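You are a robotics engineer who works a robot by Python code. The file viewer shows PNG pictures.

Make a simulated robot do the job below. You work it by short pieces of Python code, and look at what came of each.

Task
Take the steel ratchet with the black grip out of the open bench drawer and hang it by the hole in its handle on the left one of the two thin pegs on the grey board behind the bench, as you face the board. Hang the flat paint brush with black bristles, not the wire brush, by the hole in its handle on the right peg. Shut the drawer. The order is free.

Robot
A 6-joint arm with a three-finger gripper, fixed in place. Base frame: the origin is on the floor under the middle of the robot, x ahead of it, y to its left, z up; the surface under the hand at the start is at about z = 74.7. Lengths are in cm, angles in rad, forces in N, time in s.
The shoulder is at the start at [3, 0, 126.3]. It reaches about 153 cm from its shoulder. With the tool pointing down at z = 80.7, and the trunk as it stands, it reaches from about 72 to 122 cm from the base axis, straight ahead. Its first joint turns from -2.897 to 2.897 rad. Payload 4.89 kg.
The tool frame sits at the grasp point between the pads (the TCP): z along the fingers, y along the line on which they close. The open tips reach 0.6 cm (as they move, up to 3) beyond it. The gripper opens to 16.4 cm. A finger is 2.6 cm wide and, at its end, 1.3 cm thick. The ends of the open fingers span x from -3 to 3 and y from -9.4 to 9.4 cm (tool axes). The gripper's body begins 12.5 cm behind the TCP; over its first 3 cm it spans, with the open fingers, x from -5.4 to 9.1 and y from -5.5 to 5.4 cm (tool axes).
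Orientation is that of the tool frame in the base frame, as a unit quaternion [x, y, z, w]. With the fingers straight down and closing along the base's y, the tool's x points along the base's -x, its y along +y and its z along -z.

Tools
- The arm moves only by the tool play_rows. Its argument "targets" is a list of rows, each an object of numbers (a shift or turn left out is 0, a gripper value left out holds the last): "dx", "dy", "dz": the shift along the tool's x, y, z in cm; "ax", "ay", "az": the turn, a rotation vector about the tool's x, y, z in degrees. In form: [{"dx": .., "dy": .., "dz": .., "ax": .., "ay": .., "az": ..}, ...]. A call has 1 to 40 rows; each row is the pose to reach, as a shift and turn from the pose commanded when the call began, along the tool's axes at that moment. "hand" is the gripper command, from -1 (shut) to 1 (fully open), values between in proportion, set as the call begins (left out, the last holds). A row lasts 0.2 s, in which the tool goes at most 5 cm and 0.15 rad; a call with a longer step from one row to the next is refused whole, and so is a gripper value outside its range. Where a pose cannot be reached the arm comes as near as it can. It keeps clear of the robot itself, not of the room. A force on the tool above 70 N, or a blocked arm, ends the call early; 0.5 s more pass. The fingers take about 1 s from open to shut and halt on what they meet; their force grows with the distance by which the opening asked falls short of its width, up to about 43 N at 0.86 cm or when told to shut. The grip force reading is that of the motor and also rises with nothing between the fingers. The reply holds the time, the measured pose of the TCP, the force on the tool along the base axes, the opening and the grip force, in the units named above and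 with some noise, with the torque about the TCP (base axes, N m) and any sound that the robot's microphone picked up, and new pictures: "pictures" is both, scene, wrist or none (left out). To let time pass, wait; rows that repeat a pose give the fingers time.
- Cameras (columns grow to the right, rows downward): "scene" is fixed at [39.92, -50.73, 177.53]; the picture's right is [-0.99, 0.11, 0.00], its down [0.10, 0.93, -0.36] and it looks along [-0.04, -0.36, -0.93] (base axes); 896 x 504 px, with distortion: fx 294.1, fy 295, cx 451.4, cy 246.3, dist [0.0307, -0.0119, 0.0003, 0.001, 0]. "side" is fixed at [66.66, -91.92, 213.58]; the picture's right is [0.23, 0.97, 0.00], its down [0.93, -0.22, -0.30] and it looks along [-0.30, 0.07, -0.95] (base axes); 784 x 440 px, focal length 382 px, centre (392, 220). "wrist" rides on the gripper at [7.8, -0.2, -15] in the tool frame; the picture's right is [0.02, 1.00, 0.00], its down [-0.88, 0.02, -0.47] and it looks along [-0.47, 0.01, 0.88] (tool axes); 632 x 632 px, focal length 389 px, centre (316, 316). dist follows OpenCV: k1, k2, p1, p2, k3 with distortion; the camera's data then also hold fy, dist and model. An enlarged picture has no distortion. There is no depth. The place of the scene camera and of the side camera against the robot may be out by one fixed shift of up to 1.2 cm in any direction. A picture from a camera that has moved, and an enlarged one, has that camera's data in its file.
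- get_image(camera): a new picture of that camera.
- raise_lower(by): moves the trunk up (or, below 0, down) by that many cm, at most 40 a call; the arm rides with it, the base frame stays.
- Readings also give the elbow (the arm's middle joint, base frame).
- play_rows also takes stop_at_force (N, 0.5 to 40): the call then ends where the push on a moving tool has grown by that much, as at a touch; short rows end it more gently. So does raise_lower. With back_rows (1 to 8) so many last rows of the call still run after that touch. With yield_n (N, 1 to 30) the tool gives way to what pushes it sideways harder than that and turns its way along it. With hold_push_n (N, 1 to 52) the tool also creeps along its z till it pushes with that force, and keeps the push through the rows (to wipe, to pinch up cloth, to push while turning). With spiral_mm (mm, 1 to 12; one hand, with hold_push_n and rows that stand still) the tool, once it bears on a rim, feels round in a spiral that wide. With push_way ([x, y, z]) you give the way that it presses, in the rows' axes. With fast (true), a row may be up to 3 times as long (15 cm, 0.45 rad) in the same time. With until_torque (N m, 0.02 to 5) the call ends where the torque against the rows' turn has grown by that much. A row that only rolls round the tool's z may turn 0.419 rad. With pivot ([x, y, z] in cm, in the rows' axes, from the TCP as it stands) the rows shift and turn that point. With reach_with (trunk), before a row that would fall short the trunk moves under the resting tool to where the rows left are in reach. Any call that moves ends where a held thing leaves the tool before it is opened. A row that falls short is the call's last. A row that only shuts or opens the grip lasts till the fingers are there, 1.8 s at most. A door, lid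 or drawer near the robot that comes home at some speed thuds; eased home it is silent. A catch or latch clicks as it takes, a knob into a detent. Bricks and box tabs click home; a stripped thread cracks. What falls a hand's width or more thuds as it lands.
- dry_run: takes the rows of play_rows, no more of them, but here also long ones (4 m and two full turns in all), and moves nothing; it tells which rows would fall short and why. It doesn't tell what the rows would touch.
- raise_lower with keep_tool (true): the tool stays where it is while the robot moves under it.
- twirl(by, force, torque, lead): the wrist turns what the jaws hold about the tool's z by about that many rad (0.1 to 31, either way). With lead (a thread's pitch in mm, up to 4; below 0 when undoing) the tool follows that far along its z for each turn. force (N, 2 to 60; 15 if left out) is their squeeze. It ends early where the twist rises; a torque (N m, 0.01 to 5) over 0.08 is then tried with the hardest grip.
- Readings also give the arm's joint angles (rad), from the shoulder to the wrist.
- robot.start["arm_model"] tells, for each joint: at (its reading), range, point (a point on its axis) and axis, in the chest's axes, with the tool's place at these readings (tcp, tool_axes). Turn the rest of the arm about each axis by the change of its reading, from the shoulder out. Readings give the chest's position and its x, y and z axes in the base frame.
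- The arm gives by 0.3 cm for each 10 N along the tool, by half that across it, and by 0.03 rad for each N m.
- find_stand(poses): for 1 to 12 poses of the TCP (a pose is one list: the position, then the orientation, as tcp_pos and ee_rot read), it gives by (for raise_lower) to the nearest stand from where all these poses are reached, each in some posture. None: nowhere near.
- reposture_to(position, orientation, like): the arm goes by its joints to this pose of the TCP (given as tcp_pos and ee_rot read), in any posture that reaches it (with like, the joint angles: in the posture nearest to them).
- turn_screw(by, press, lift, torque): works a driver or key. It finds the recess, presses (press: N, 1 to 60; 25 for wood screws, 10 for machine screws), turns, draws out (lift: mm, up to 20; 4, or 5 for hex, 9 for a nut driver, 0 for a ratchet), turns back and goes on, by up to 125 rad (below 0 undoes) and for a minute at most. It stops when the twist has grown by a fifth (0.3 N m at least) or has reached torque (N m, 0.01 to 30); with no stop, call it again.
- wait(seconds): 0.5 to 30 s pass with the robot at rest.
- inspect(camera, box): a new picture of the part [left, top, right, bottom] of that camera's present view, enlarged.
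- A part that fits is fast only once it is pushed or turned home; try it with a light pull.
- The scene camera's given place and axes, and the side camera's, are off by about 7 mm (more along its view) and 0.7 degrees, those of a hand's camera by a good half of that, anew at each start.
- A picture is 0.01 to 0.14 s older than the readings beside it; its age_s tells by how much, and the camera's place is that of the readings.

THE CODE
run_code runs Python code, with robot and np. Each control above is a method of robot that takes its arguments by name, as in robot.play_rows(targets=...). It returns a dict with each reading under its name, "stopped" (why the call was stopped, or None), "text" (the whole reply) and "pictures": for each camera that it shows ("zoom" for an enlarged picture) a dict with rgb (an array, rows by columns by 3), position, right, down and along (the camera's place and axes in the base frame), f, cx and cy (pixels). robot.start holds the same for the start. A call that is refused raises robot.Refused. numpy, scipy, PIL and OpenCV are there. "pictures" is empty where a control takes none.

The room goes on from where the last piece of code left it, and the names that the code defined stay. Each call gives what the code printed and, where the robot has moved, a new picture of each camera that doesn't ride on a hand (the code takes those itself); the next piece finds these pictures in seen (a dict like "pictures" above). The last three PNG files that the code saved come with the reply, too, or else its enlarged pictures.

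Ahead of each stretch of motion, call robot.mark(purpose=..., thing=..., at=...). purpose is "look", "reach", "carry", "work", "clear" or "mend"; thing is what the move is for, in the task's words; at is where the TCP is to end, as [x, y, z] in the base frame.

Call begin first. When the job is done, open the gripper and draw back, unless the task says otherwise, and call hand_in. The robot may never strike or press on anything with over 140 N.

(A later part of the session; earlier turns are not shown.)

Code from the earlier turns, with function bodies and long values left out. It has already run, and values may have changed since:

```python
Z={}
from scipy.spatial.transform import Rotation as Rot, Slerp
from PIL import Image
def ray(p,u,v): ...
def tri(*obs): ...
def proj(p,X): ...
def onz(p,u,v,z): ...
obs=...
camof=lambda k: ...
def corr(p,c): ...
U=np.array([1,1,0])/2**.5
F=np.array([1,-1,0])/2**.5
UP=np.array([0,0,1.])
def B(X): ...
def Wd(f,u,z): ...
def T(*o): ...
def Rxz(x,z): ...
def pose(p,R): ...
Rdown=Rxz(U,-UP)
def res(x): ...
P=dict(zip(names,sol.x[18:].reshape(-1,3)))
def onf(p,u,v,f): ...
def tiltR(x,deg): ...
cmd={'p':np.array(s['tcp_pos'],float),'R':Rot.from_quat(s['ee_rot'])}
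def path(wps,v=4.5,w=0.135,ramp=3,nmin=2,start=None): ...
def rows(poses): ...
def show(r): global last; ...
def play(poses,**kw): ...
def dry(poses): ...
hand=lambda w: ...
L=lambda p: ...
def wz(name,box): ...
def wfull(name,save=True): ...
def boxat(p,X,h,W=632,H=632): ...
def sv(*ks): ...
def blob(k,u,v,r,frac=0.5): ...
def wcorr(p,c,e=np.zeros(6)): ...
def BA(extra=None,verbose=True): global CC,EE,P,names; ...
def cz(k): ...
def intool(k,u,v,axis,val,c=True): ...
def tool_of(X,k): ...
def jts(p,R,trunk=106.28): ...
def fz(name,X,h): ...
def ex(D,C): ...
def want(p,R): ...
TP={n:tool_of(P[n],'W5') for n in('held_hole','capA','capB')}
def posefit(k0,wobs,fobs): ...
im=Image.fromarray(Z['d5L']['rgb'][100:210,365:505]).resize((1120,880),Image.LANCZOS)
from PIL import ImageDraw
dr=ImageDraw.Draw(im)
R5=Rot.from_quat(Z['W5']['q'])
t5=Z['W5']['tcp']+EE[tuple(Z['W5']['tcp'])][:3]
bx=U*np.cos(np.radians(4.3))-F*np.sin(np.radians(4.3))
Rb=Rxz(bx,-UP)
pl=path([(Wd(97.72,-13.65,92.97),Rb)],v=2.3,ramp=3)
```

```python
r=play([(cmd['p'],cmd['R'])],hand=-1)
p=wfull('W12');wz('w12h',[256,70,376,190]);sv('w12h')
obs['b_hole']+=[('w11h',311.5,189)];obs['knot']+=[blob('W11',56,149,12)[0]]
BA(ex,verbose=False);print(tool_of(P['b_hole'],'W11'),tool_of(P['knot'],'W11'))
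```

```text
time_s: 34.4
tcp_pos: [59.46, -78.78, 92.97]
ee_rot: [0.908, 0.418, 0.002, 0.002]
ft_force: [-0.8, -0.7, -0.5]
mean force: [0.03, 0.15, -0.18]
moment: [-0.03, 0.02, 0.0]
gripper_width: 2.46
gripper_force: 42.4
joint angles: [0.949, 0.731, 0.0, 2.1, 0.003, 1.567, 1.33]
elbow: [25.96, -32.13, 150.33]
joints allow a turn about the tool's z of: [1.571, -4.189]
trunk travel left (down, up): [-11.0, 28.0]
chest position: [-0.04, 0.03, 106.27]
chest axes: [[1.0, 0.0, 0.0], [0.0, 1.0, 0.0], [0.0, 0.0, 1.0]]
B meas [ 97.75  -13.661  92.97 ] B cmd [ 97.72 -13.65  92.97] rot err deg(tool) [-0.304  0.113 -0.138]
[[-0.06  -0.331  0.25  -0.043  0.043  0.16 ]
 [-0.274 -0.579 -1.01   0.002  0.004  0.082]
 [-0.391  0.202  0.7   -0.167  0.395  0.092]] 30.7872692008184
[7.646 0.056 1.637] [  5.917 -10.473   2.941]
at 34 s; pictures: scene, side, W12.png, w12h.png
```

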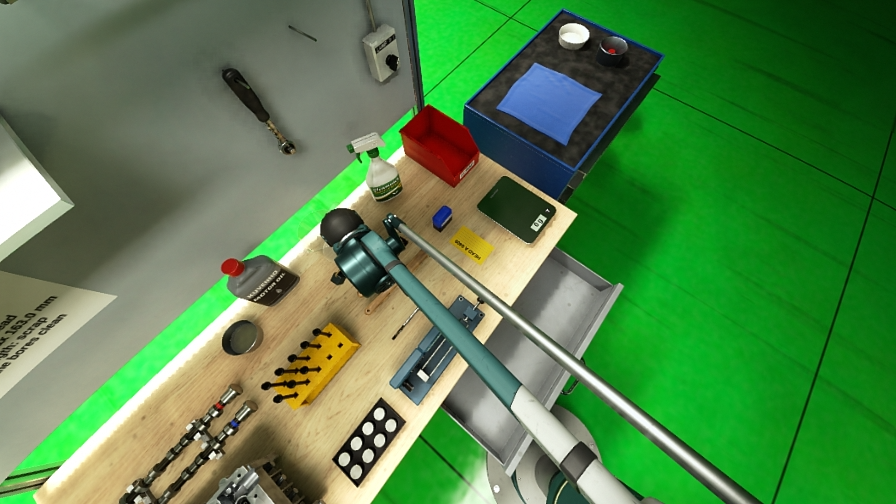

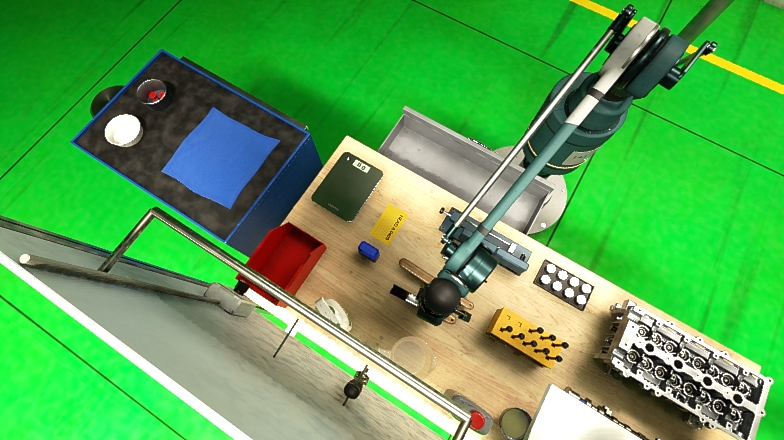

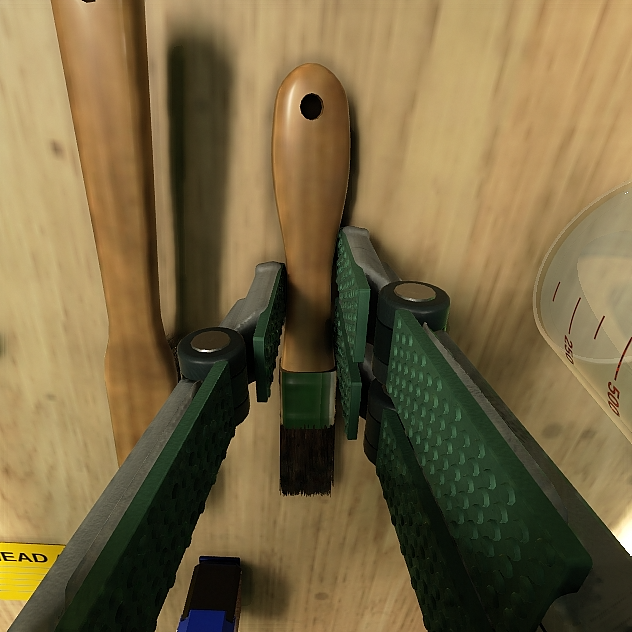

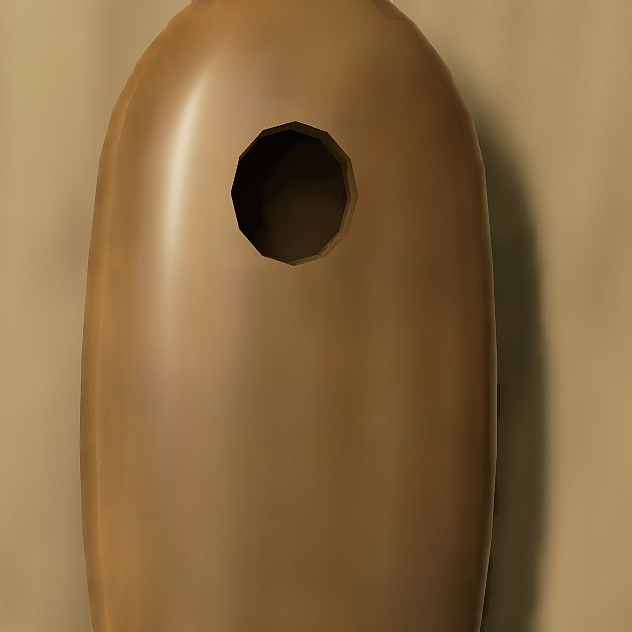

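```python
Z['ssp']=robot.inspect(camera='scene',box=[325,120,415,170])['pictures']['zoom']
Z['dsp']=robot.inspect(camera='side',box=[290,290,375,338])['pictures']['zoom']
print('spray',T(('sl',443,259),('SD',319,300)),T(('sl',386,287),('dp',467,79)))
bh=intool('w12h',294.5,193.5,2,1.64);tipb=intool('W12',306,497,2,2.2);print(bh,tipb)
bhole=bh+[0,-0.02,0.65];bax=np.array([0.005,-0.02,1.]);bax/=np.linalg.norm(bax)
axR=F*np.cos(np.radians(5.3))-UP*np.sin(np.radians(5.3))+U*0.003;axR/=np.linalg.norm(axR)
RhB=Rxz(UP,axR)
pre=P['pR_tip']-axR*3.0-RhB.apply(bhole)-UP*0.2
sl=Slerp([0,1],Rot.concatenate([Rb,RhB]))
pl=path([(Wd(97.72,-13.7,102),Rb),(Wd(99,-24,124),sl(.5)),(Wd(105,-33.5,133),sl(.9)),(pre,RhB)],v=4.2,w=0.12,ramp=4)
for p,R in pl: print(B(p),jts(p,R)[1:4],B(p+R.apply(tipb)))
dry(pl);sv('ssp','dsp')
```

```text
spray (array([113.438, -38.967, 116.776]), [0.03, 0.03]) (array([115.82 , -31.241, 116.941]), [0.27, 0.27])
[ 7.699 -0.003  1.64 ] [-14.065  -0.099   2.2  ]
[ 97.72  -13.65   93.797] [-0.     1.571  1.332] [ 98.676 -27.684  91.597]
[ 97.72  -13.654  95.45 ] [-0.     1.571  1.332] [ 98.676 -27.687  93.25 ]
[ 97.72  -13.665  97.93 ] [-0.     1.571  1.332] [ 98.676 -27.698  95.73 ]
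[ 97.72  -13.692 101.237] [-0.     1.571  1.332] [ 98.676 -27.725  99.037]
[ 97.733 -13.887 104.612] [0.062 1.529 1.37 ] [ 97.977 -27.814 101.671]
[ 97.785 -14.498 107.661] [0.138 1.477 1.41 ] [ 97.219 -28.183 103.776]
[ 97.872 -15.456 110.537] [0.214 1.425 1.444] [ 96.58  -28.776 105.68 ]
[ 97.992 -16.679 113.237] [0.291 1.373 1.473] [ 96.067 -29.518 107.394]
[ 98.143 -18.088 115.756] [0.368 1.322 1.498] [ 95.686 -30.336 108.927]
[ 98.321 -19.602 118.093] [0.446 1.272 1.521] [ 95.441 -31.157 110.292]
[ 98.525 -21.142 120.243] [0.524 1.222 1.544] [ 95.336 -31.913 111.496]
[ 98.75  -22.627 122.203] [0.602 1.17  1.567] [ 95.372 -32.532 112.551]
[ 98.995 -23.977 123.97 ] [0.679 1.117 1.591] [ 95.549 -32.947 113.466]
[ 99.312 -25.286 125.655] [0.756 1.061 1.616] [ 95.92  -33.265 114.363]
[ 99.77  -26.681 127.33 ] [0.832 1.003 1.64 ] [ 96.554 -33.627 115.327]
[100.389 -28.119 128.923] [0.907 0.941 1.665] [ 97.469 -34.005 116.293]
[101.188 -29.556 130.358] [0.981 0.875 1.689] [ 98.68  -34.367 117.196]
[102.188 -30.946 131.562] [1.055 0.803 1.712] [100.2   -34.686 117.97 ]
[103.407 -32.245 132.459] [1.129 0.725 1.733] [102.042 -34.93  118.545]
[104.865 -33.409 132.976] [1.204 0.64  1.751] [104.217 -35.071 118.852]
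[107.129 -34.217 133.176] [1.266 0.563 1.762] [107.115 -35.092 118.966]
[109.557 -34.71  133.27 ] [1.309 0.504 1.767] [109.998 -35.076 119.045]
[111.184 -35.006 133.3  ] [1.339 0.467 1.767] [111.92  -35.061 119.083]
[111.997 -35.155 133.304] [1.356 0.448 1.765] [112.888 -35.054 119.096]
24 rows: every row is in reach
at 34 s; pictures: scene, side, ssp.png, dsp.png
```

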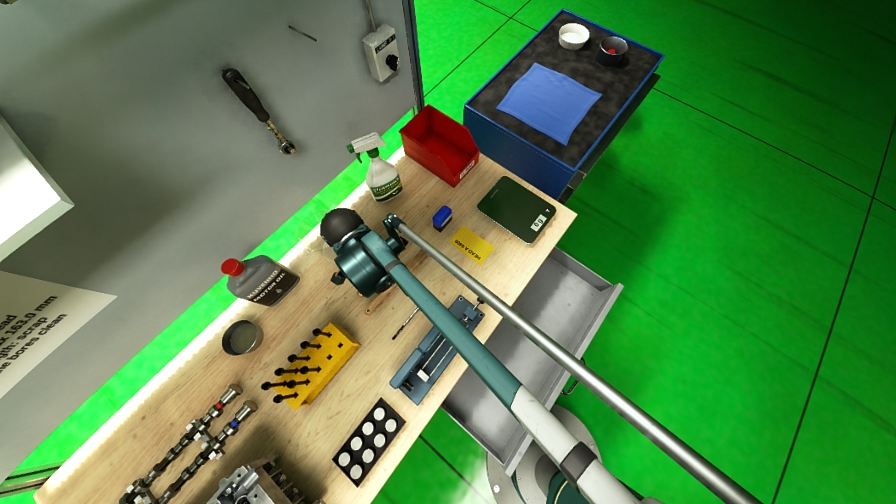

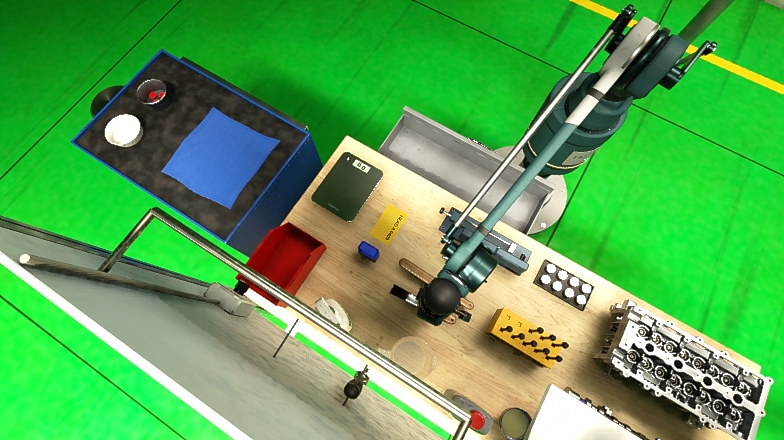

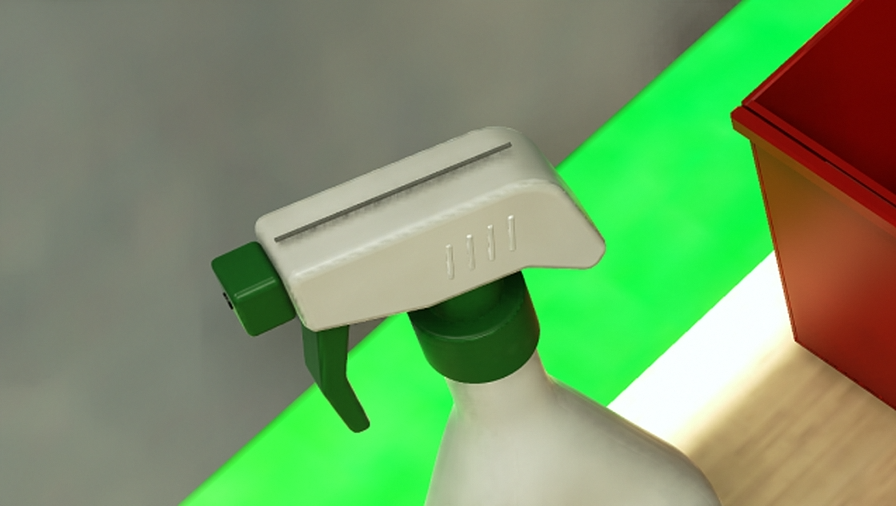

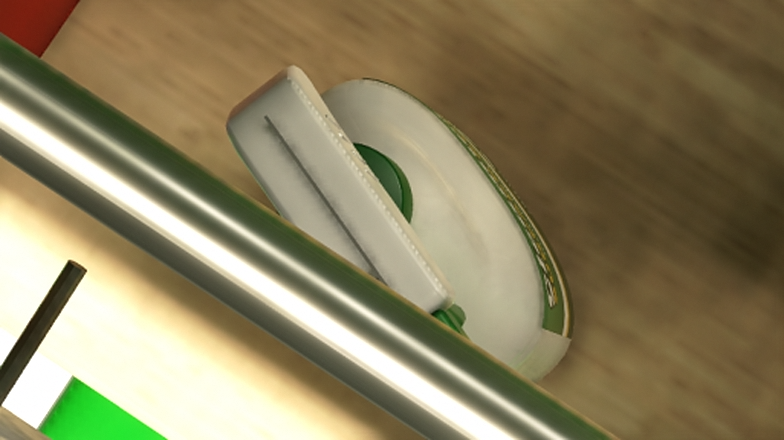

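```python
top,e=T(('ssp',511,144),('dsp',267,117));print(top,e,T(('ssp',298,278),('dsp',446,300)))
if top[2]<118:
    robot.mark(purpose='carry',thing='flat paint brush with black bristles, to the right peg',at=L(P['pR_tip']+axR*5.5-RhB.apply(bhole)))
    r=play(pl)
    p=wfull('W13');wz('w13h',[256,70,376,190]);fz('s13R',P['pR_tip'],40);sv('w13h','s13R')
```

```text
[113.991 -38.664 116.738] [0.02, 0.02] (array([115.36 , -32.05 , 116.605]), [0.17, 0.17])
time_s: 39.6
tcp_pos: [54.36, -103.95, 133.31]
ee_rot: [0.681, -0.282, 0.626, 0.256]
ft_force: [1.2, -0.9, -1.4]
moment: [-0.05, -0.02, 0.02]
gripper_width: 2.46
gripper_force: 43.0
joint angles: [1.22, 0.503, 0.0, 1.99, 1.367, 0.449, 1.759]
elbow: [12.77, -26.91, 158.29]
joints allow a turn about the tool's z of: [1.222, -4.712]
trunk travel left (down, up): [-11.0, 28.0]
chest position: [-0.03, 0.02, 106.27]
chest axes: [[1.0, 0.0, -0.0001], [0.0, 1.0, 0.0001], [0.0001, -0.0001, 1.0]]
B meas [111.942 -35.065 133.31 ] B cmd [111.997 -35.155 133.304] rot err deg(tool) [0.092 0.377 0.244]
at 40 s; pictures: scene, side, W13.png, w13h.png, s13R.png
```

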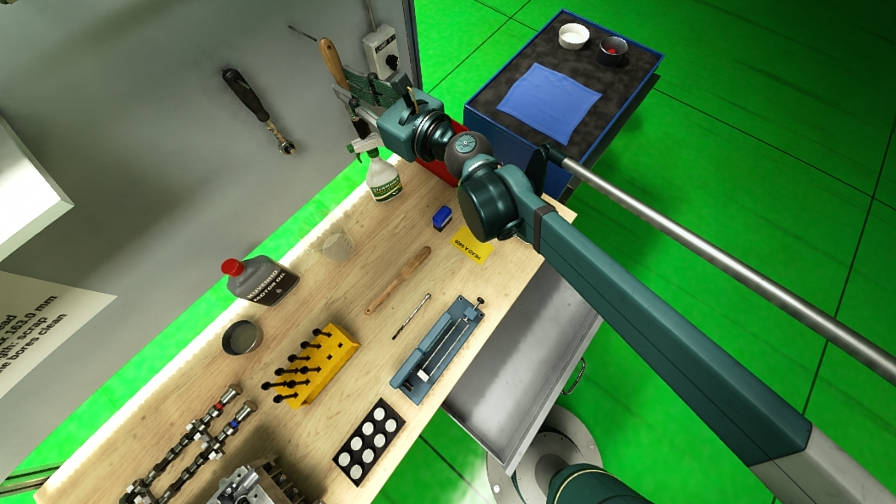

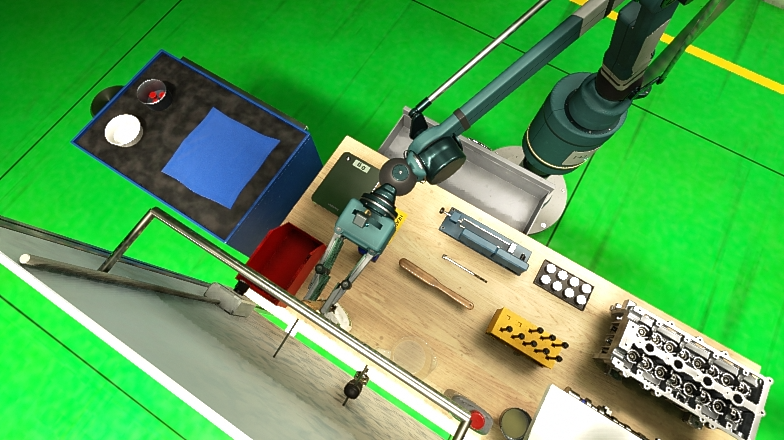

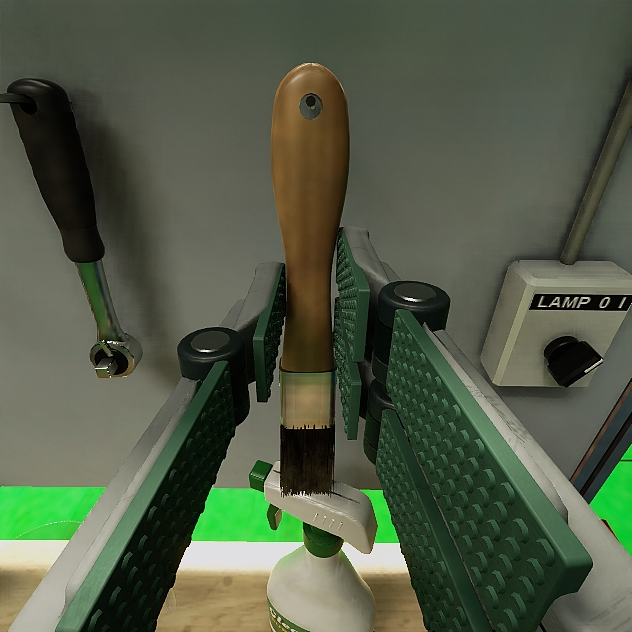

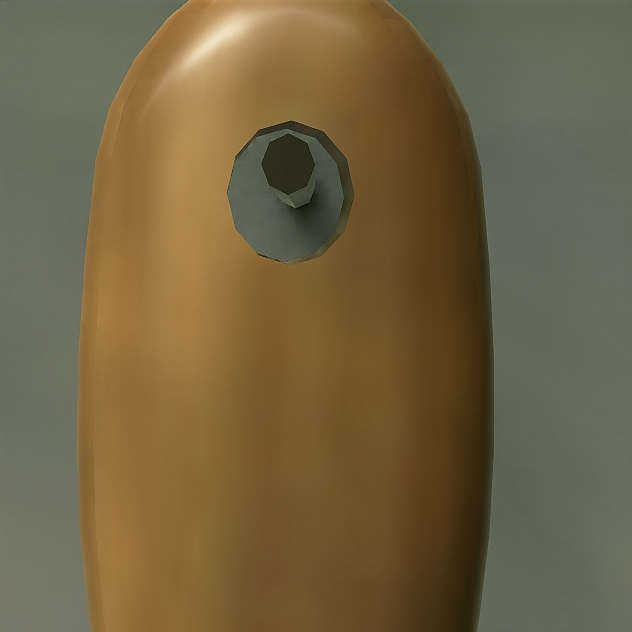

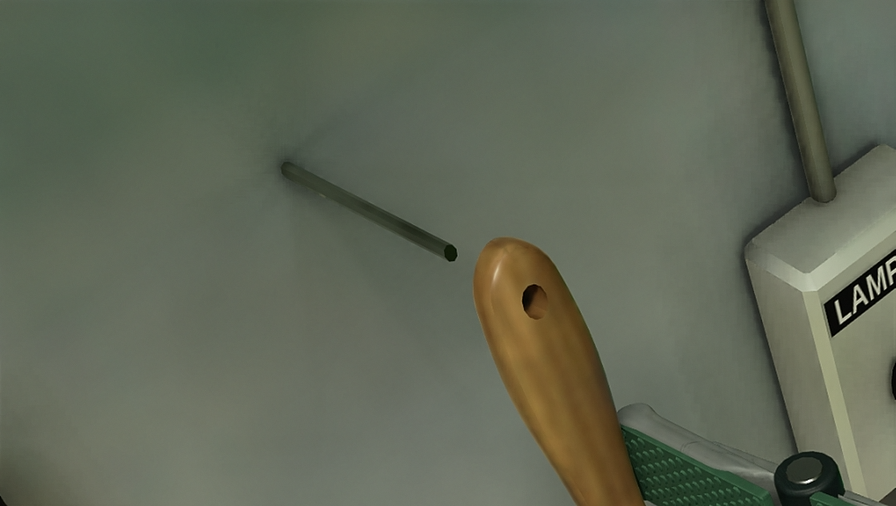

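```python
zt=tool_of(P['pR_tip'],'W13')[2];zr=tool_of(P['pR_root'],'W13')[2]
tip=intool('w13h',288.5,164.5,2,zt);root=intool('w13h',295.5,185,2,zr);hm=(intool('w13h',291,193,2,1.64)+intool('w13h',286.5,196.5,2,2.94))/2
a=(root-tip)/np.linalg.norm(root-tip);off=(tip-hm)-a*((tip-hm)@a);print(tip,root,hm,a,off)
R13=Rot.from_quat(last['ee_rot']);av=R13.apply(a);ov=R13.apply(off)-UP*0.04;print(B(av),B(ov))
trav=(root-hm)@a-0.65-1.9;print(trav)
assert np.linalg.norm(off)<0.4 and 7.5<trav<8.7
p0=cmd['p'].copy();ts=[0.2]+list(np.linspace(0.55,trav-0.5,17))+[trav-0.18,trav]
pl=[(p0+av*t+ov*min(1,t/1.2),cmd['R']) for t in ts]
r=play(pl,stop_at_force=5)
wfull('W14');wz('w14h',[256,50,376,170]);fz('s14R',P['pR_tip'],40);sv('w14h','s14R')
```

```text
[7.907 0.004 5.378] [ 7.836  0.012 13.115] [7.667 0.038 2.29 ] [-0.009  0.001  1.   ] [ 0.269 -0.037  0.003]
[ 0.995  0.004 -0.095] [0.025 0.036 0.228]
8.27289562907004
time_s: 44.1
tcp_pos: [60.38, -109.77, 132.76]
ee_rot: [0.682, -0.281, 0.625, 0.255]
ft_force: [0.0, -0.1, -0.3]
moment: [0.02, -0.01, -0.01]
gripper_width: 2.46
gripper_force: 42.6
joint angles: [1.183, 0.627, 0.0, 1.923, 1.347, 0.412, 1.778]
elbow: [16.1, -32.07, 154.18]
joints allow a turn about the tool's z of: [1.222, -4.712]
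trunk travel left (down, up): [-11.0, 28.0]
chest position: [-0.04, 0.03, 106.28]
chest axes: [[1.0, 0.0, 0.0], [0.0, 1.0, 0.0], [0.0, 0.0, 1.0]]
B meas [120.314 -34.924 132.76 ] B cmd [120.258 -35.09  132.746] rot err deg(tool) [0.239 0.225 0.176]
at 44 s; pictures: scene, side, W14.png, w14h.png, s14R.png
```

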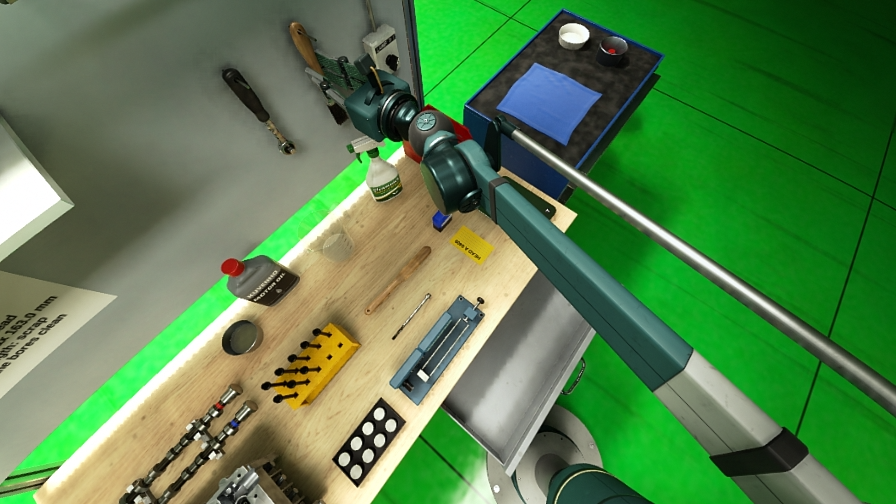

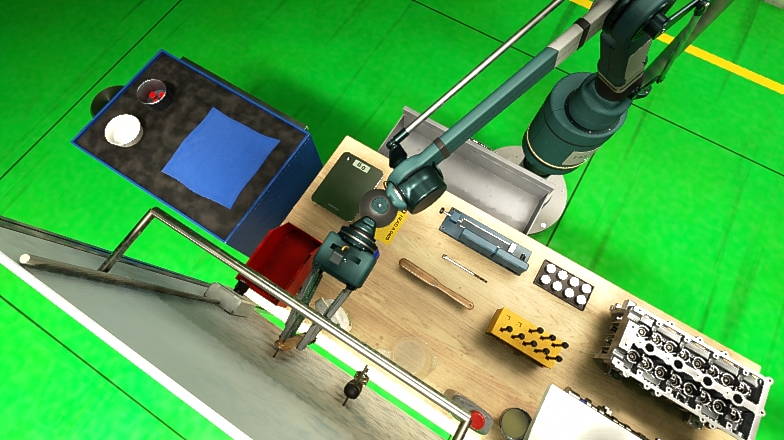

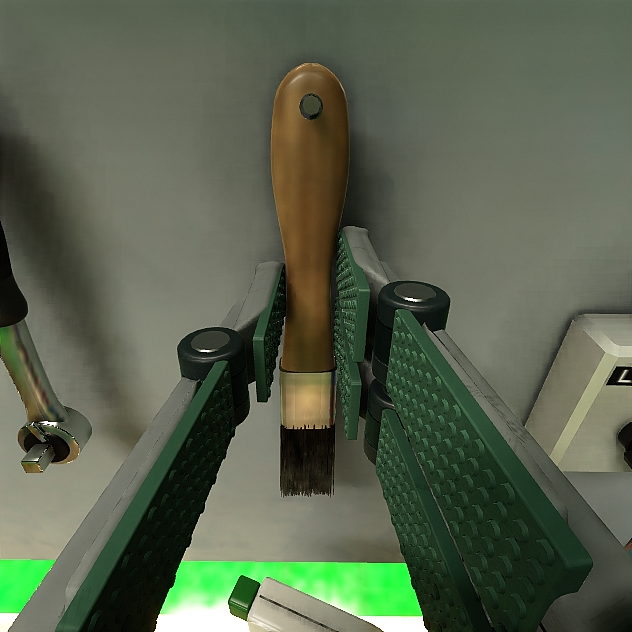

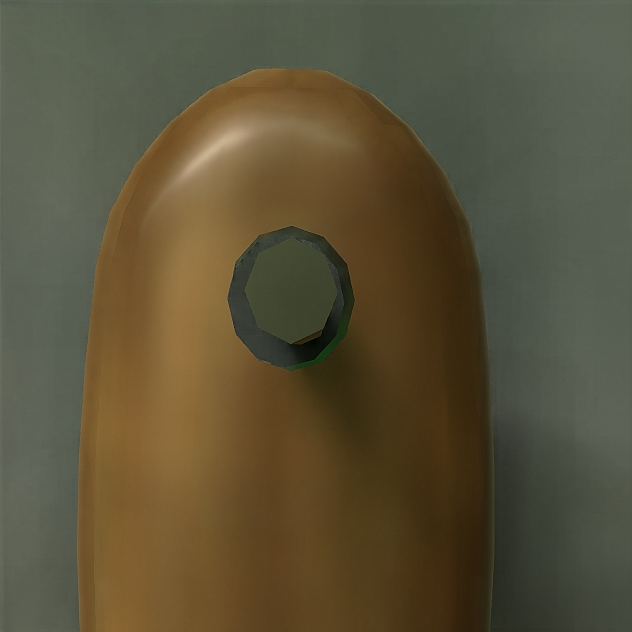

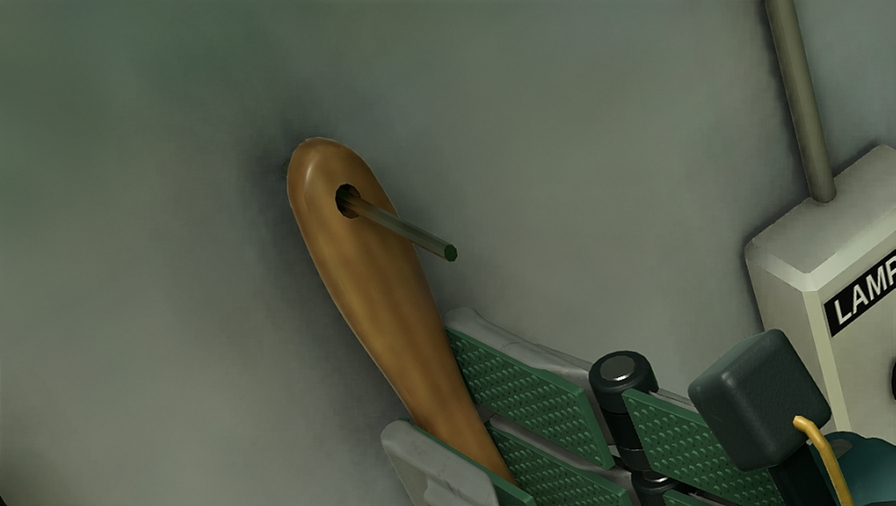

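```python
robot.mark(purpose='clear',thing='flat paint brush on the right peg',at=L(cmd['p']-axR*10))
r=play([(cmd['p'],cmd['R'])],hand=hand(5.4))
r=play(path([(cmd['p']-axR*10,cmd['R'])],v=3.5,ramp=2))
wfull('W15');fz('s15d',Wd(33,-28,80),42);sv('s15d')
print('handle',T(('sd',538,250),('wd',268,126)),T(('sd',503,310),('wd',369,262)))
for z in(79,79.5,80,80.5): print(z,B(onz(cz('sd'),526,283,z)),B(onz(cz('wd'),329,185,z)),B(onz(cz('dd'),440,144,z)))
```

```text
time_s: 45.0
tcp_pos: [60.39, -109.77, 132.74]
ee_rot: [0.682, -0.282, 0.624, 0.256]
ft_force: [-0.2, 0.9, 0.2]
mean force: [-0.02, 0.01, -0.66]
moment: [-0.01, 0.0, 0.02]
gripper_width: 5.35
gripper_force: 0.1
joint angles: [1.183, 0.627, 0.0, 1.922, 1.347, 0.412, 1.78]
elbow: [16.1, -32.07, 154.18]
joints allow a turn about the tool's z of: [1.222, -4.712]
trunk travel left (down, up): [-11.0, 28.0]
chest position: [-0.04, 0.03, 106.28]
chest axes: [[1.0, 0.0, 0.0], [0.0, 1.0, 0.0], [0.0, 0.0, 1.0]]
B meas [120.321 -34.917 132.74 ] B cmd [120.258 -35.09  132.746] rot err deg(tool) [0.057 0.149 0.153]
time_s: 46.8
tcp_pos: [53.26, -102.75, 133.92]
ee_rot: [0.681, -0.282, 0.625, 0.256]
ft_force: [1.2, 0.5, 0.2]
moment: [-0.01, -0.01, 0.0]
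gripper_width: 5.35
gripper_force: 0.0
joint angles: [1.229, 0.475, 0.0, 1.993, 1.368, 0.456, 1.758]
elbow: [12.24, -25.43, 159.16]
joints allow a turn about the tool's z of: [1.222, -4.712]
trunk travel left (down, up): [-11.0, 28.0]
chest position: [-0.04, 0.03, 106.27]
chest axes: [[1.0, 0.0, -0.0001], [0.0, 1.0, 0.0001], [0.0001, -0.0001, 1.0]]
B meas [110.316 -34.995 133.92 ] B cmd [110.3   -35.12  133.669] rot err deg(tool) [0.059 0.299 0.215]
handle (array([ 32.346, -33.405,  79.415]), [0.09, 0.09]) (array([ 32.533, -22.905,  80.15 ]), [0.05, 0.05])
79 [ 31.397 -28.403  79.   ] [ 31.45  -28.086  79.   ] [ 30.976 -27.55   79.   ]
79.5 [ 31.563 -28.299  79.5  ] [ 31.523 -28.121  79.5  ] [ 31.28  -27.516  79.5  ]
80 [ 31.73  -28.195  80.   ] [ 31.597 -28.156  80.   ] [ 31.585 -27.482  80.   ]
80.5 [ 31.896 -28.092  80.5  ] [ 31.671 -28.191  80.5  ] [ 31.889 -27.448  80.5  ]
at 47 s; pictures: scene, side, W15.png, s15d.png
```

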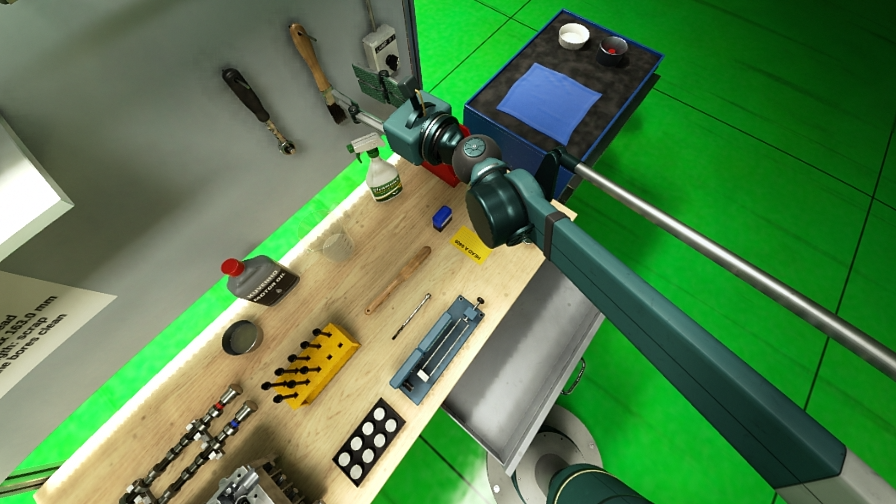

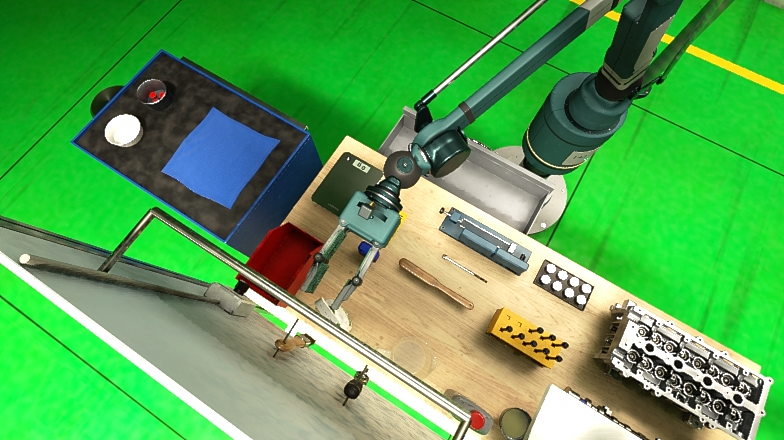

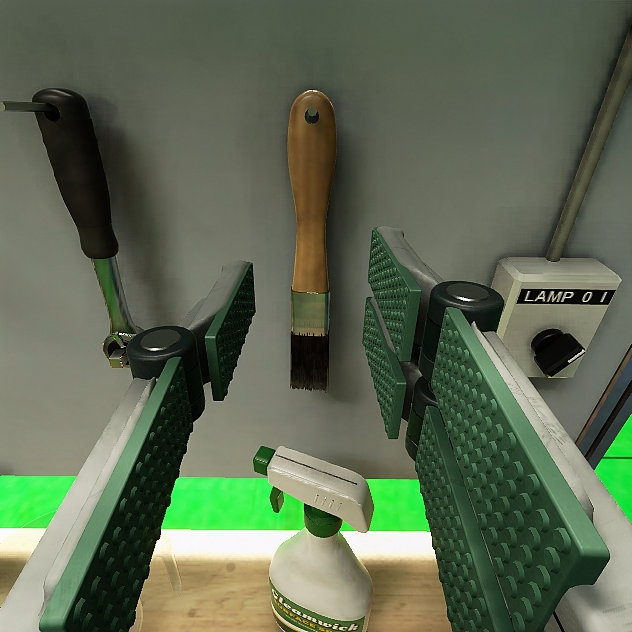

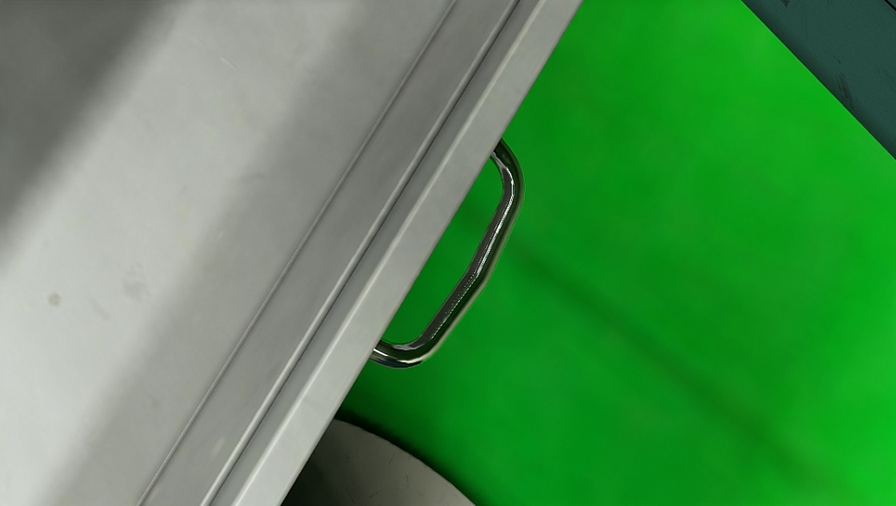

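```python
sl=Slerp([0,1],Rot.concatenate([cmd['R'],Rdown]))
pl=path([(Wd(80,-32.5,123),sl(.45)),(Wd(44,-29,105),sl(.92)),(Wd(29.5,-28.1,93),Rdown),(Wd(27.8,-28.1,80.5),Rdown)],v=4.7,w=0.13,ramp=4)
for p,R in pl: print(B(p),jts(p,R))
dry(pl)
bar_t=np.array([0,2.1,0.7])
def pushpose(fb):
    t=np.interp(fb,[34,54],[0,24]);R=tiltR(U,t);return Wd(fb,-28.1,79.8)-R.apply(bar_t),R
chk=[pushpose(f) for f in(32,36,40,44,48,52,56,60,63)]
for p,R in chk: print(B(p),jts(p,R))
dry(pl+chk)
```

```text
[109.454 -35.05  133.424] [ 1.236  1.337  0.479  1.764 86.449 30.31 ]
[107.762 -34.911 132.924] [ 1.251  1.298  0.527  1.766 85.347 30.671]
[105.229 -34.701 132.152] [ 1.274  1.245  0.598  1.761 83.791 31.224]
[101.857 -34.419 131.08 ] [ 1.302  1.182  0.691  1.743 81.878 31.969]
[ 97.653 -34.062 129.676] [ 1.336  1.11   0.803  1.709 79.712 32.892]
[ 93.463 -33.7   128.203] [ 1.366  1.04   0.908  1.666 77.743 33.771]
[ 89.285 -33.334 126.663] [ 1.394  0.97   1.007  1.617 75.916 34.574]
[ 85.122 -32.964 125.061] [ 1.417  0.898  1.098  1.563 74.174 35.264]
[ 80.972 -32.589 123.399] [ 1.436  0.822  1.18   1.505 72.462 35.808]
[ 76.77  -32.196 121.657] [ 1.453  0.752  1.25   1.448 70.502 35.953]
[ 72.568 -31.778 119.865] [ 1.468  0.683  1.311  1.39  68.414 35.847]
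[ 68.391 -31.347 118.018] [ 1.48   0.611  1.364  1.331 66.258 35.541]
[ 64.243 -30.913 116.107] [ 1.489  0.538  1.411  1.271 64.027 35.015]
[ 60.131 -30.484 114.119] [ 1.496  0.461  1.452  1.21  61.718 34.247]
[ 56.062 -30.069 112.041] [ 1.5    0.383  1.486  1.148 59.33  33.216]
[ 52.045 -29.679 109.862] [ 1.502  0.302  1.515  1.086 56.864 31.897]
[ 48.09  -29.324 107.565] [ 1.501  0.218  1.537  1.023 54.324 30.264]
[ 44.21  -29.015 105.137] [ 1.497  0.133  1.554  0.961 51.718 28.292]
[ 40.313 -28.74  102.733] [ 1.526  0.1    1.562  0.908 48.765 26.002]
[ 36.419 -28.479 100.322] [ 1.561  0.073  1.568  0.852 45.835 23.664]
[ 32.753 -28.252  97.581] [ 1.596  0.043  1.571  0.793 43.131 20.973]
[ 29.891 -28.108  94.037] [ 1.62   0.009  1.571  0.744 41.06  17.456]
[ 28.702 -28.1    89.616] [ 1.635  0.     1.571  0.721 40.247 13.036]
[ 28.131 -28.1    85.992] [ 1.646  0.     1.571  0.711 39.873  9.412]
[ 27.885 -28.1    83.251] [ 1.65   0.     1.571  0.706 39.712  6.671]
[ 27.81  -28.1    81.417] [ 1.652  0.     1.571  0.704 39.664  4.837]
[ 27.8 -28.1  80.5] [ 1.652  0.     1.571  0.704 39.658  3.92 ]
27 rows: every row is in reach
[ 29.9 -28.1  80.5] [ 1.613  0.     1.571  0.743 41.049  3.92 ]
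[ 33.873 -28.1    80.411] [ 1.566  0.029  1.541  0.79  42.942  3.805]
[ 37.829 -28.1    80.231] [ 1.542  0.087  1.48   0.81  44.004  3.417]
[ 41.8   -28.1    80.048] [ 1.519  0.141  1.416  0.826 45.12   2.819]
[ 45.787 -28.1    79.863] [ 1.497  0.195  1.35   0.838 46.304  2.016]
[ 49.79  -28.1    79.678] [ 1.474  0.246  1.283  0.846 47.569  1.012]
[ 53.797 -28.1    79.585] [ 1.437  0.264  1.242  0.875 49.811  0.438]
[ 57.797 -28.1    79.585] [ 1.392  0.248  1.23   0.922 53.046  0.438]
[ 60.797 -28.1    79.585] [ 1.361  0.238  1.223  0.953 55.538  0.438]
36 rows: every row is in reach
at 47 s; pictures: scene, side
```

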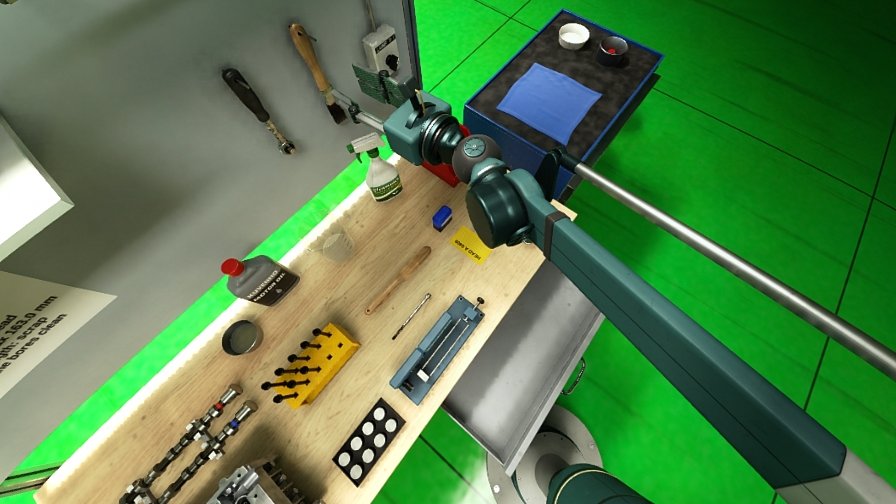

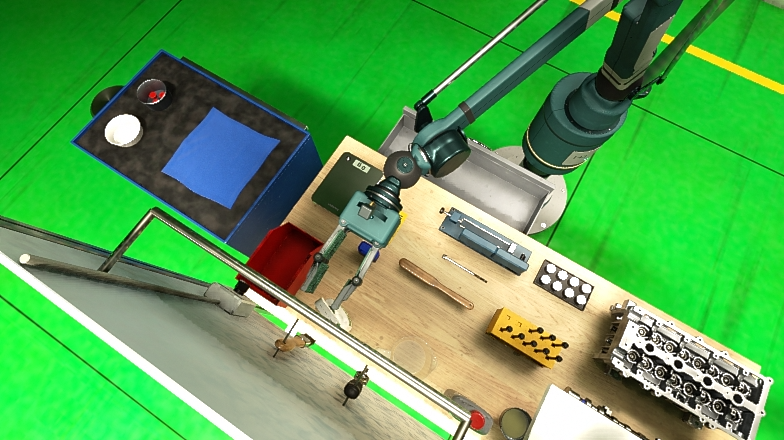

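```python
robot.mark(purpose='reach',thing='handle of the open bench drawer',at=L(Wd(27.8,-28.1,80.5)))
r=play(pl,hand=-1)
wfull('W16');fz('s16d',Wd(33,-28,82),50);fz('d16d',Wd(33,-28,82),50);sv('s16d','d16d')
```

```text
time_s: 52.7
tcp_pos: [-0.02, -39.5, 80.67]
ee_rot: [0.924, 0.383, -0.001, 0.002]
ft_force: [-0.8, -0.1, 0.7]
moment: [-0.03, 0.0, 0.0]
gripper_width: 0.0
gripper_force: 24.2
joint angles: [1.651, 0.276, 0.0, 2.894, 0.002, 1.567, 0.707]
elbow: [1.86, -16.13, 163.23]
joints allow a turn about the tool's z of: [2.269, -3.665]
trunk travel left (down, up): [-11.0, 28.0]
chest position: [-0.04, 0.04, 106.28]
chest axes: [[1.0, 0.0, 0.0], [0.0, 1.0, -0.0001], [0.0, 0.0001, 1.0]]
B meas [ 27.917 -27.945  80.67 ] B cmd [ 27.8 -28.1  80.5] rot err deg(tool) [-0.168 -0.194 -0.028]
at 53 s; pictures: scene, side, W16.png, s16d.png, d16d.png
```

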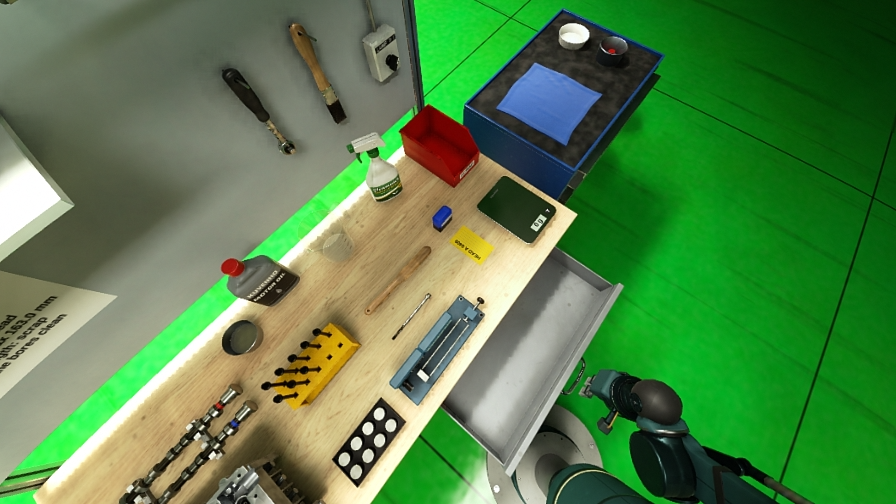

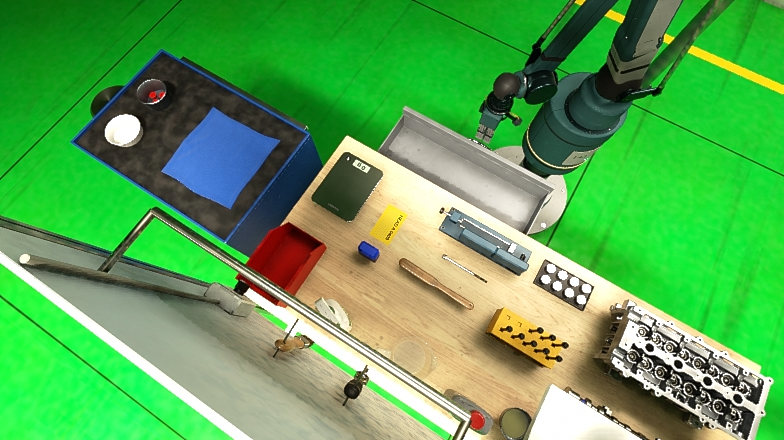

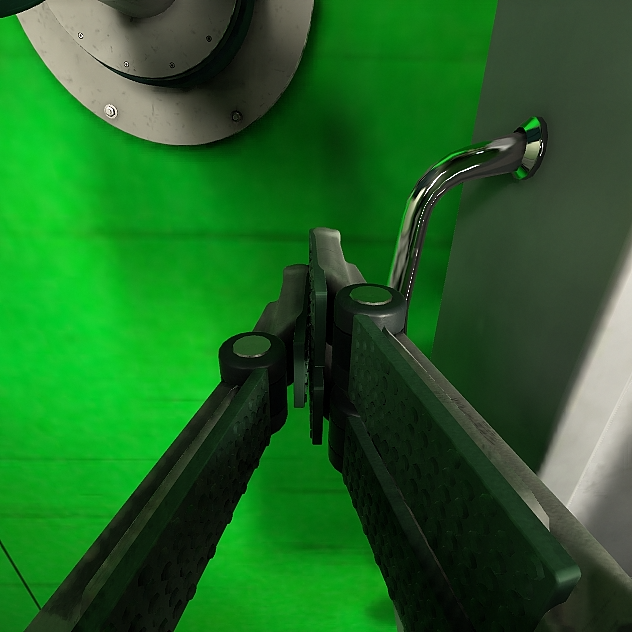

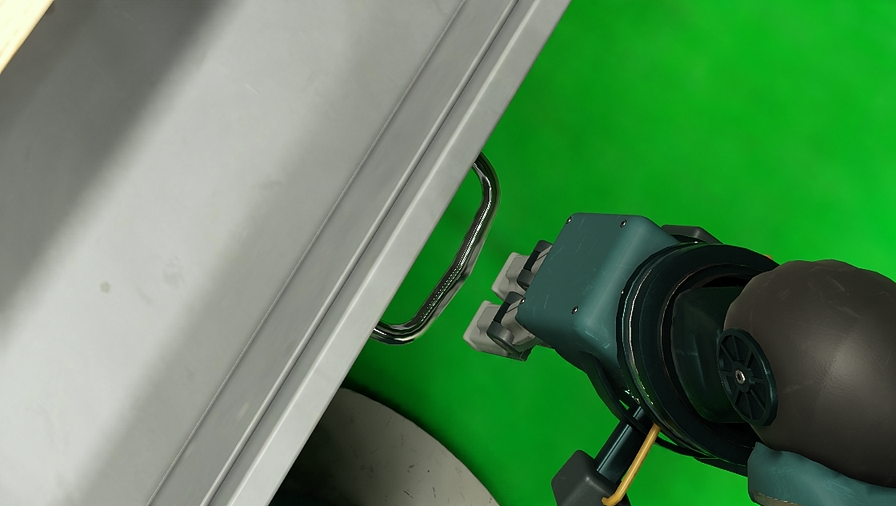

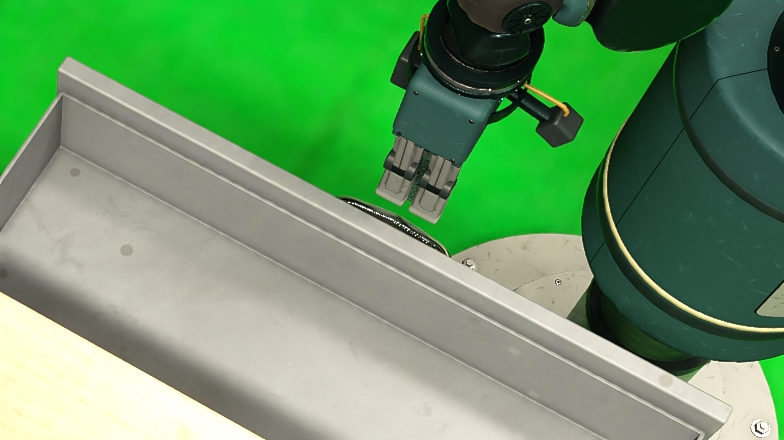

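```python
rose=B(onf(cz('W16'),533,148,35.7));print(rose)
assert 78.8<rose[2]<81
robot.mark(purpose='work',thing='bench drawer, push it shut',at=L(pushpose(58.5)[0]))
st=np.array([.3,.5,.55,.55,.7,.9,1.1,1.3]+[1.45]*9+[1.3,1.1,.9,.7,.5,.4]);fb=29.9+np.cumsum(st)/st.sum()*(53.8-29.9)
r=play([pushpose(f) for f in fb])
wfull('W17');fz('s17d',Wd(57,-28,84),80);sv('s17d')
```

```text
[ 35.7   -21.561  79.911]
time_s: 57.8
tcp_pos: [16.81, -56.28, 79.83]
ee_rot: [0.903, 0.377, 0.078, 0.191]
ft_force: [-3.2, 3.6, -1.7]
moment: [-0.03, 0.01, -0.01]
gripper_width: 0.0
gripper_force: 23.6
joint angles: [1.459, 0.436, 0.0, 2.901, 0.267, 1.248, 0.848]
elbow: [5.89, -25.04, 159.84]
joints allow a turn about the tool's z of: [2.094, -3.84]
trunk travel left (down, up): [-11.0, 28.0]
chest position: [-0.05, 0.03, 106.28]
chest axes: [[1.0, 0.0, 0.0001], [0.0, 1.0, 0.0], [-0.0001, 0.0, 1.0]]
B meas [ 51.682 -27.91   79.83 ] B cmd [ 51.596 -28.1    79.595] rot err deg(tool) [-0.051 -0.051 -0.331]
at 58 s; pictures: scene, side, W17.png, s17d.png
```

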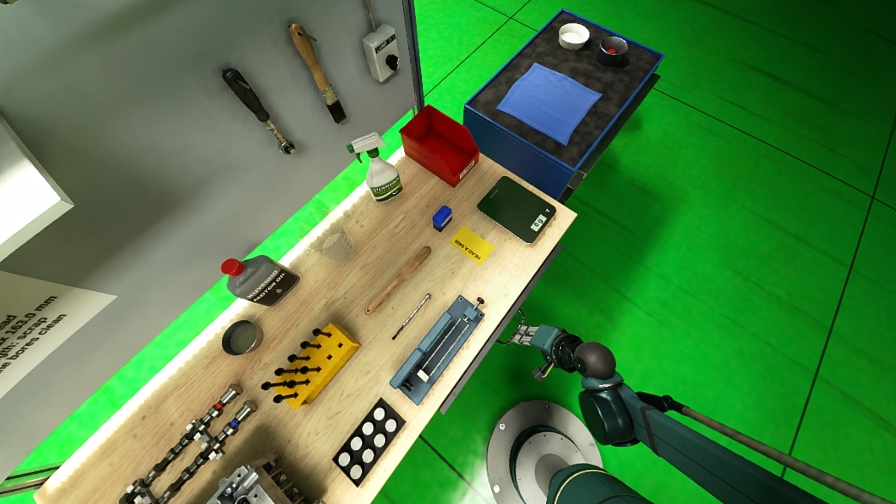

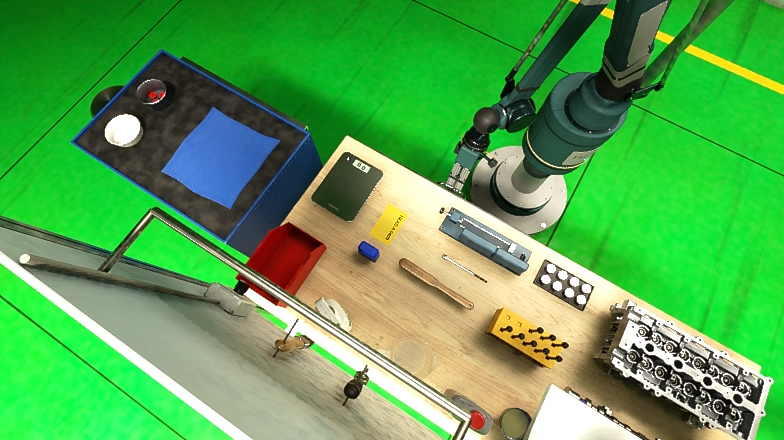

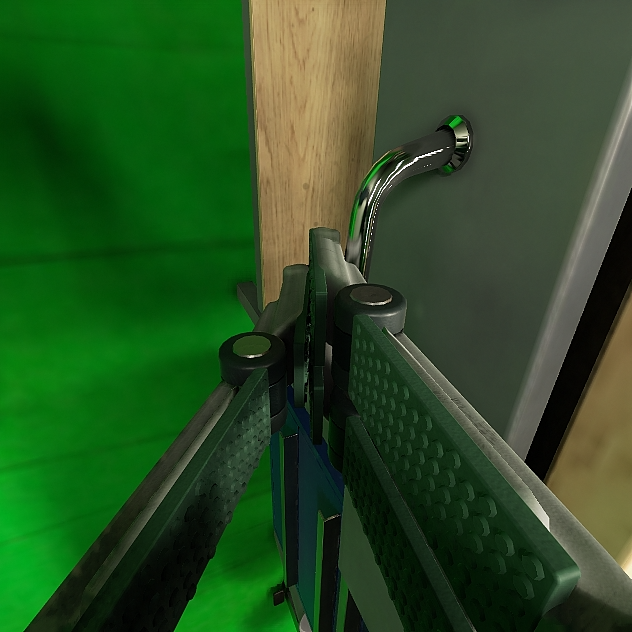

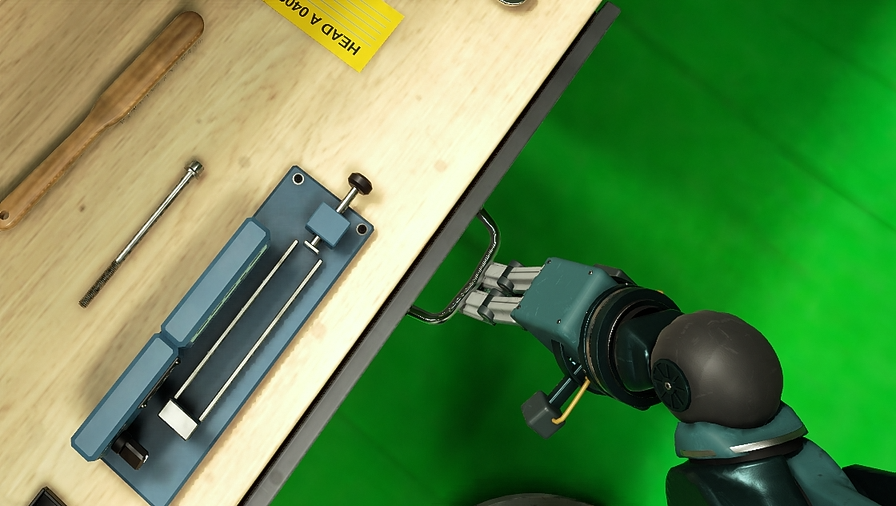

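```python
p0=cmd['p'].copy()
r=play([(p0+F*t,cmd['R']) for t in np.arange(0.35,6.7,0.35)],stop_at_force=12)
wfull('W18');fz('s18d',Wd(57,-28,84),80);sv('s18d')
```

```text
time_s: 62.1
tcp_pos: [21.47, -61.1, 79.74]
ee_rot: [0.903, 0.377, 0.078, 0.191]
ft_force: [0.2, -0.1, 0.9]
moment: [0.02, -0.01, 0.01]
gripper_width: 0.0
gripper_force: 23.4
joint angles: [1.382, 0.475, 0.0, 2.836, 0.241, 1.23, 0.929]
elbow: [7.9, -26.45, 159.37]
joints allow a turn about the tool's z of: [2.094, -3.84]
trunk travel left (down, up): [-11.0, 28.0]
chest position: [-0.04, 0.03, 106.28]
chest axes: [[1.0, 0.0, 0.0], [0.0, 1.0, 0.0], [0.0, 0.0, 1.0]]
B meas [ 58.386 -28.023  79.74 ] B cmd [ 58.246 -28.1    79.595] rot err deg(tool) [-0.051 -0.051 -0.331]
at 62 s; pictures: scene, side, W18.png, s18d.png
```

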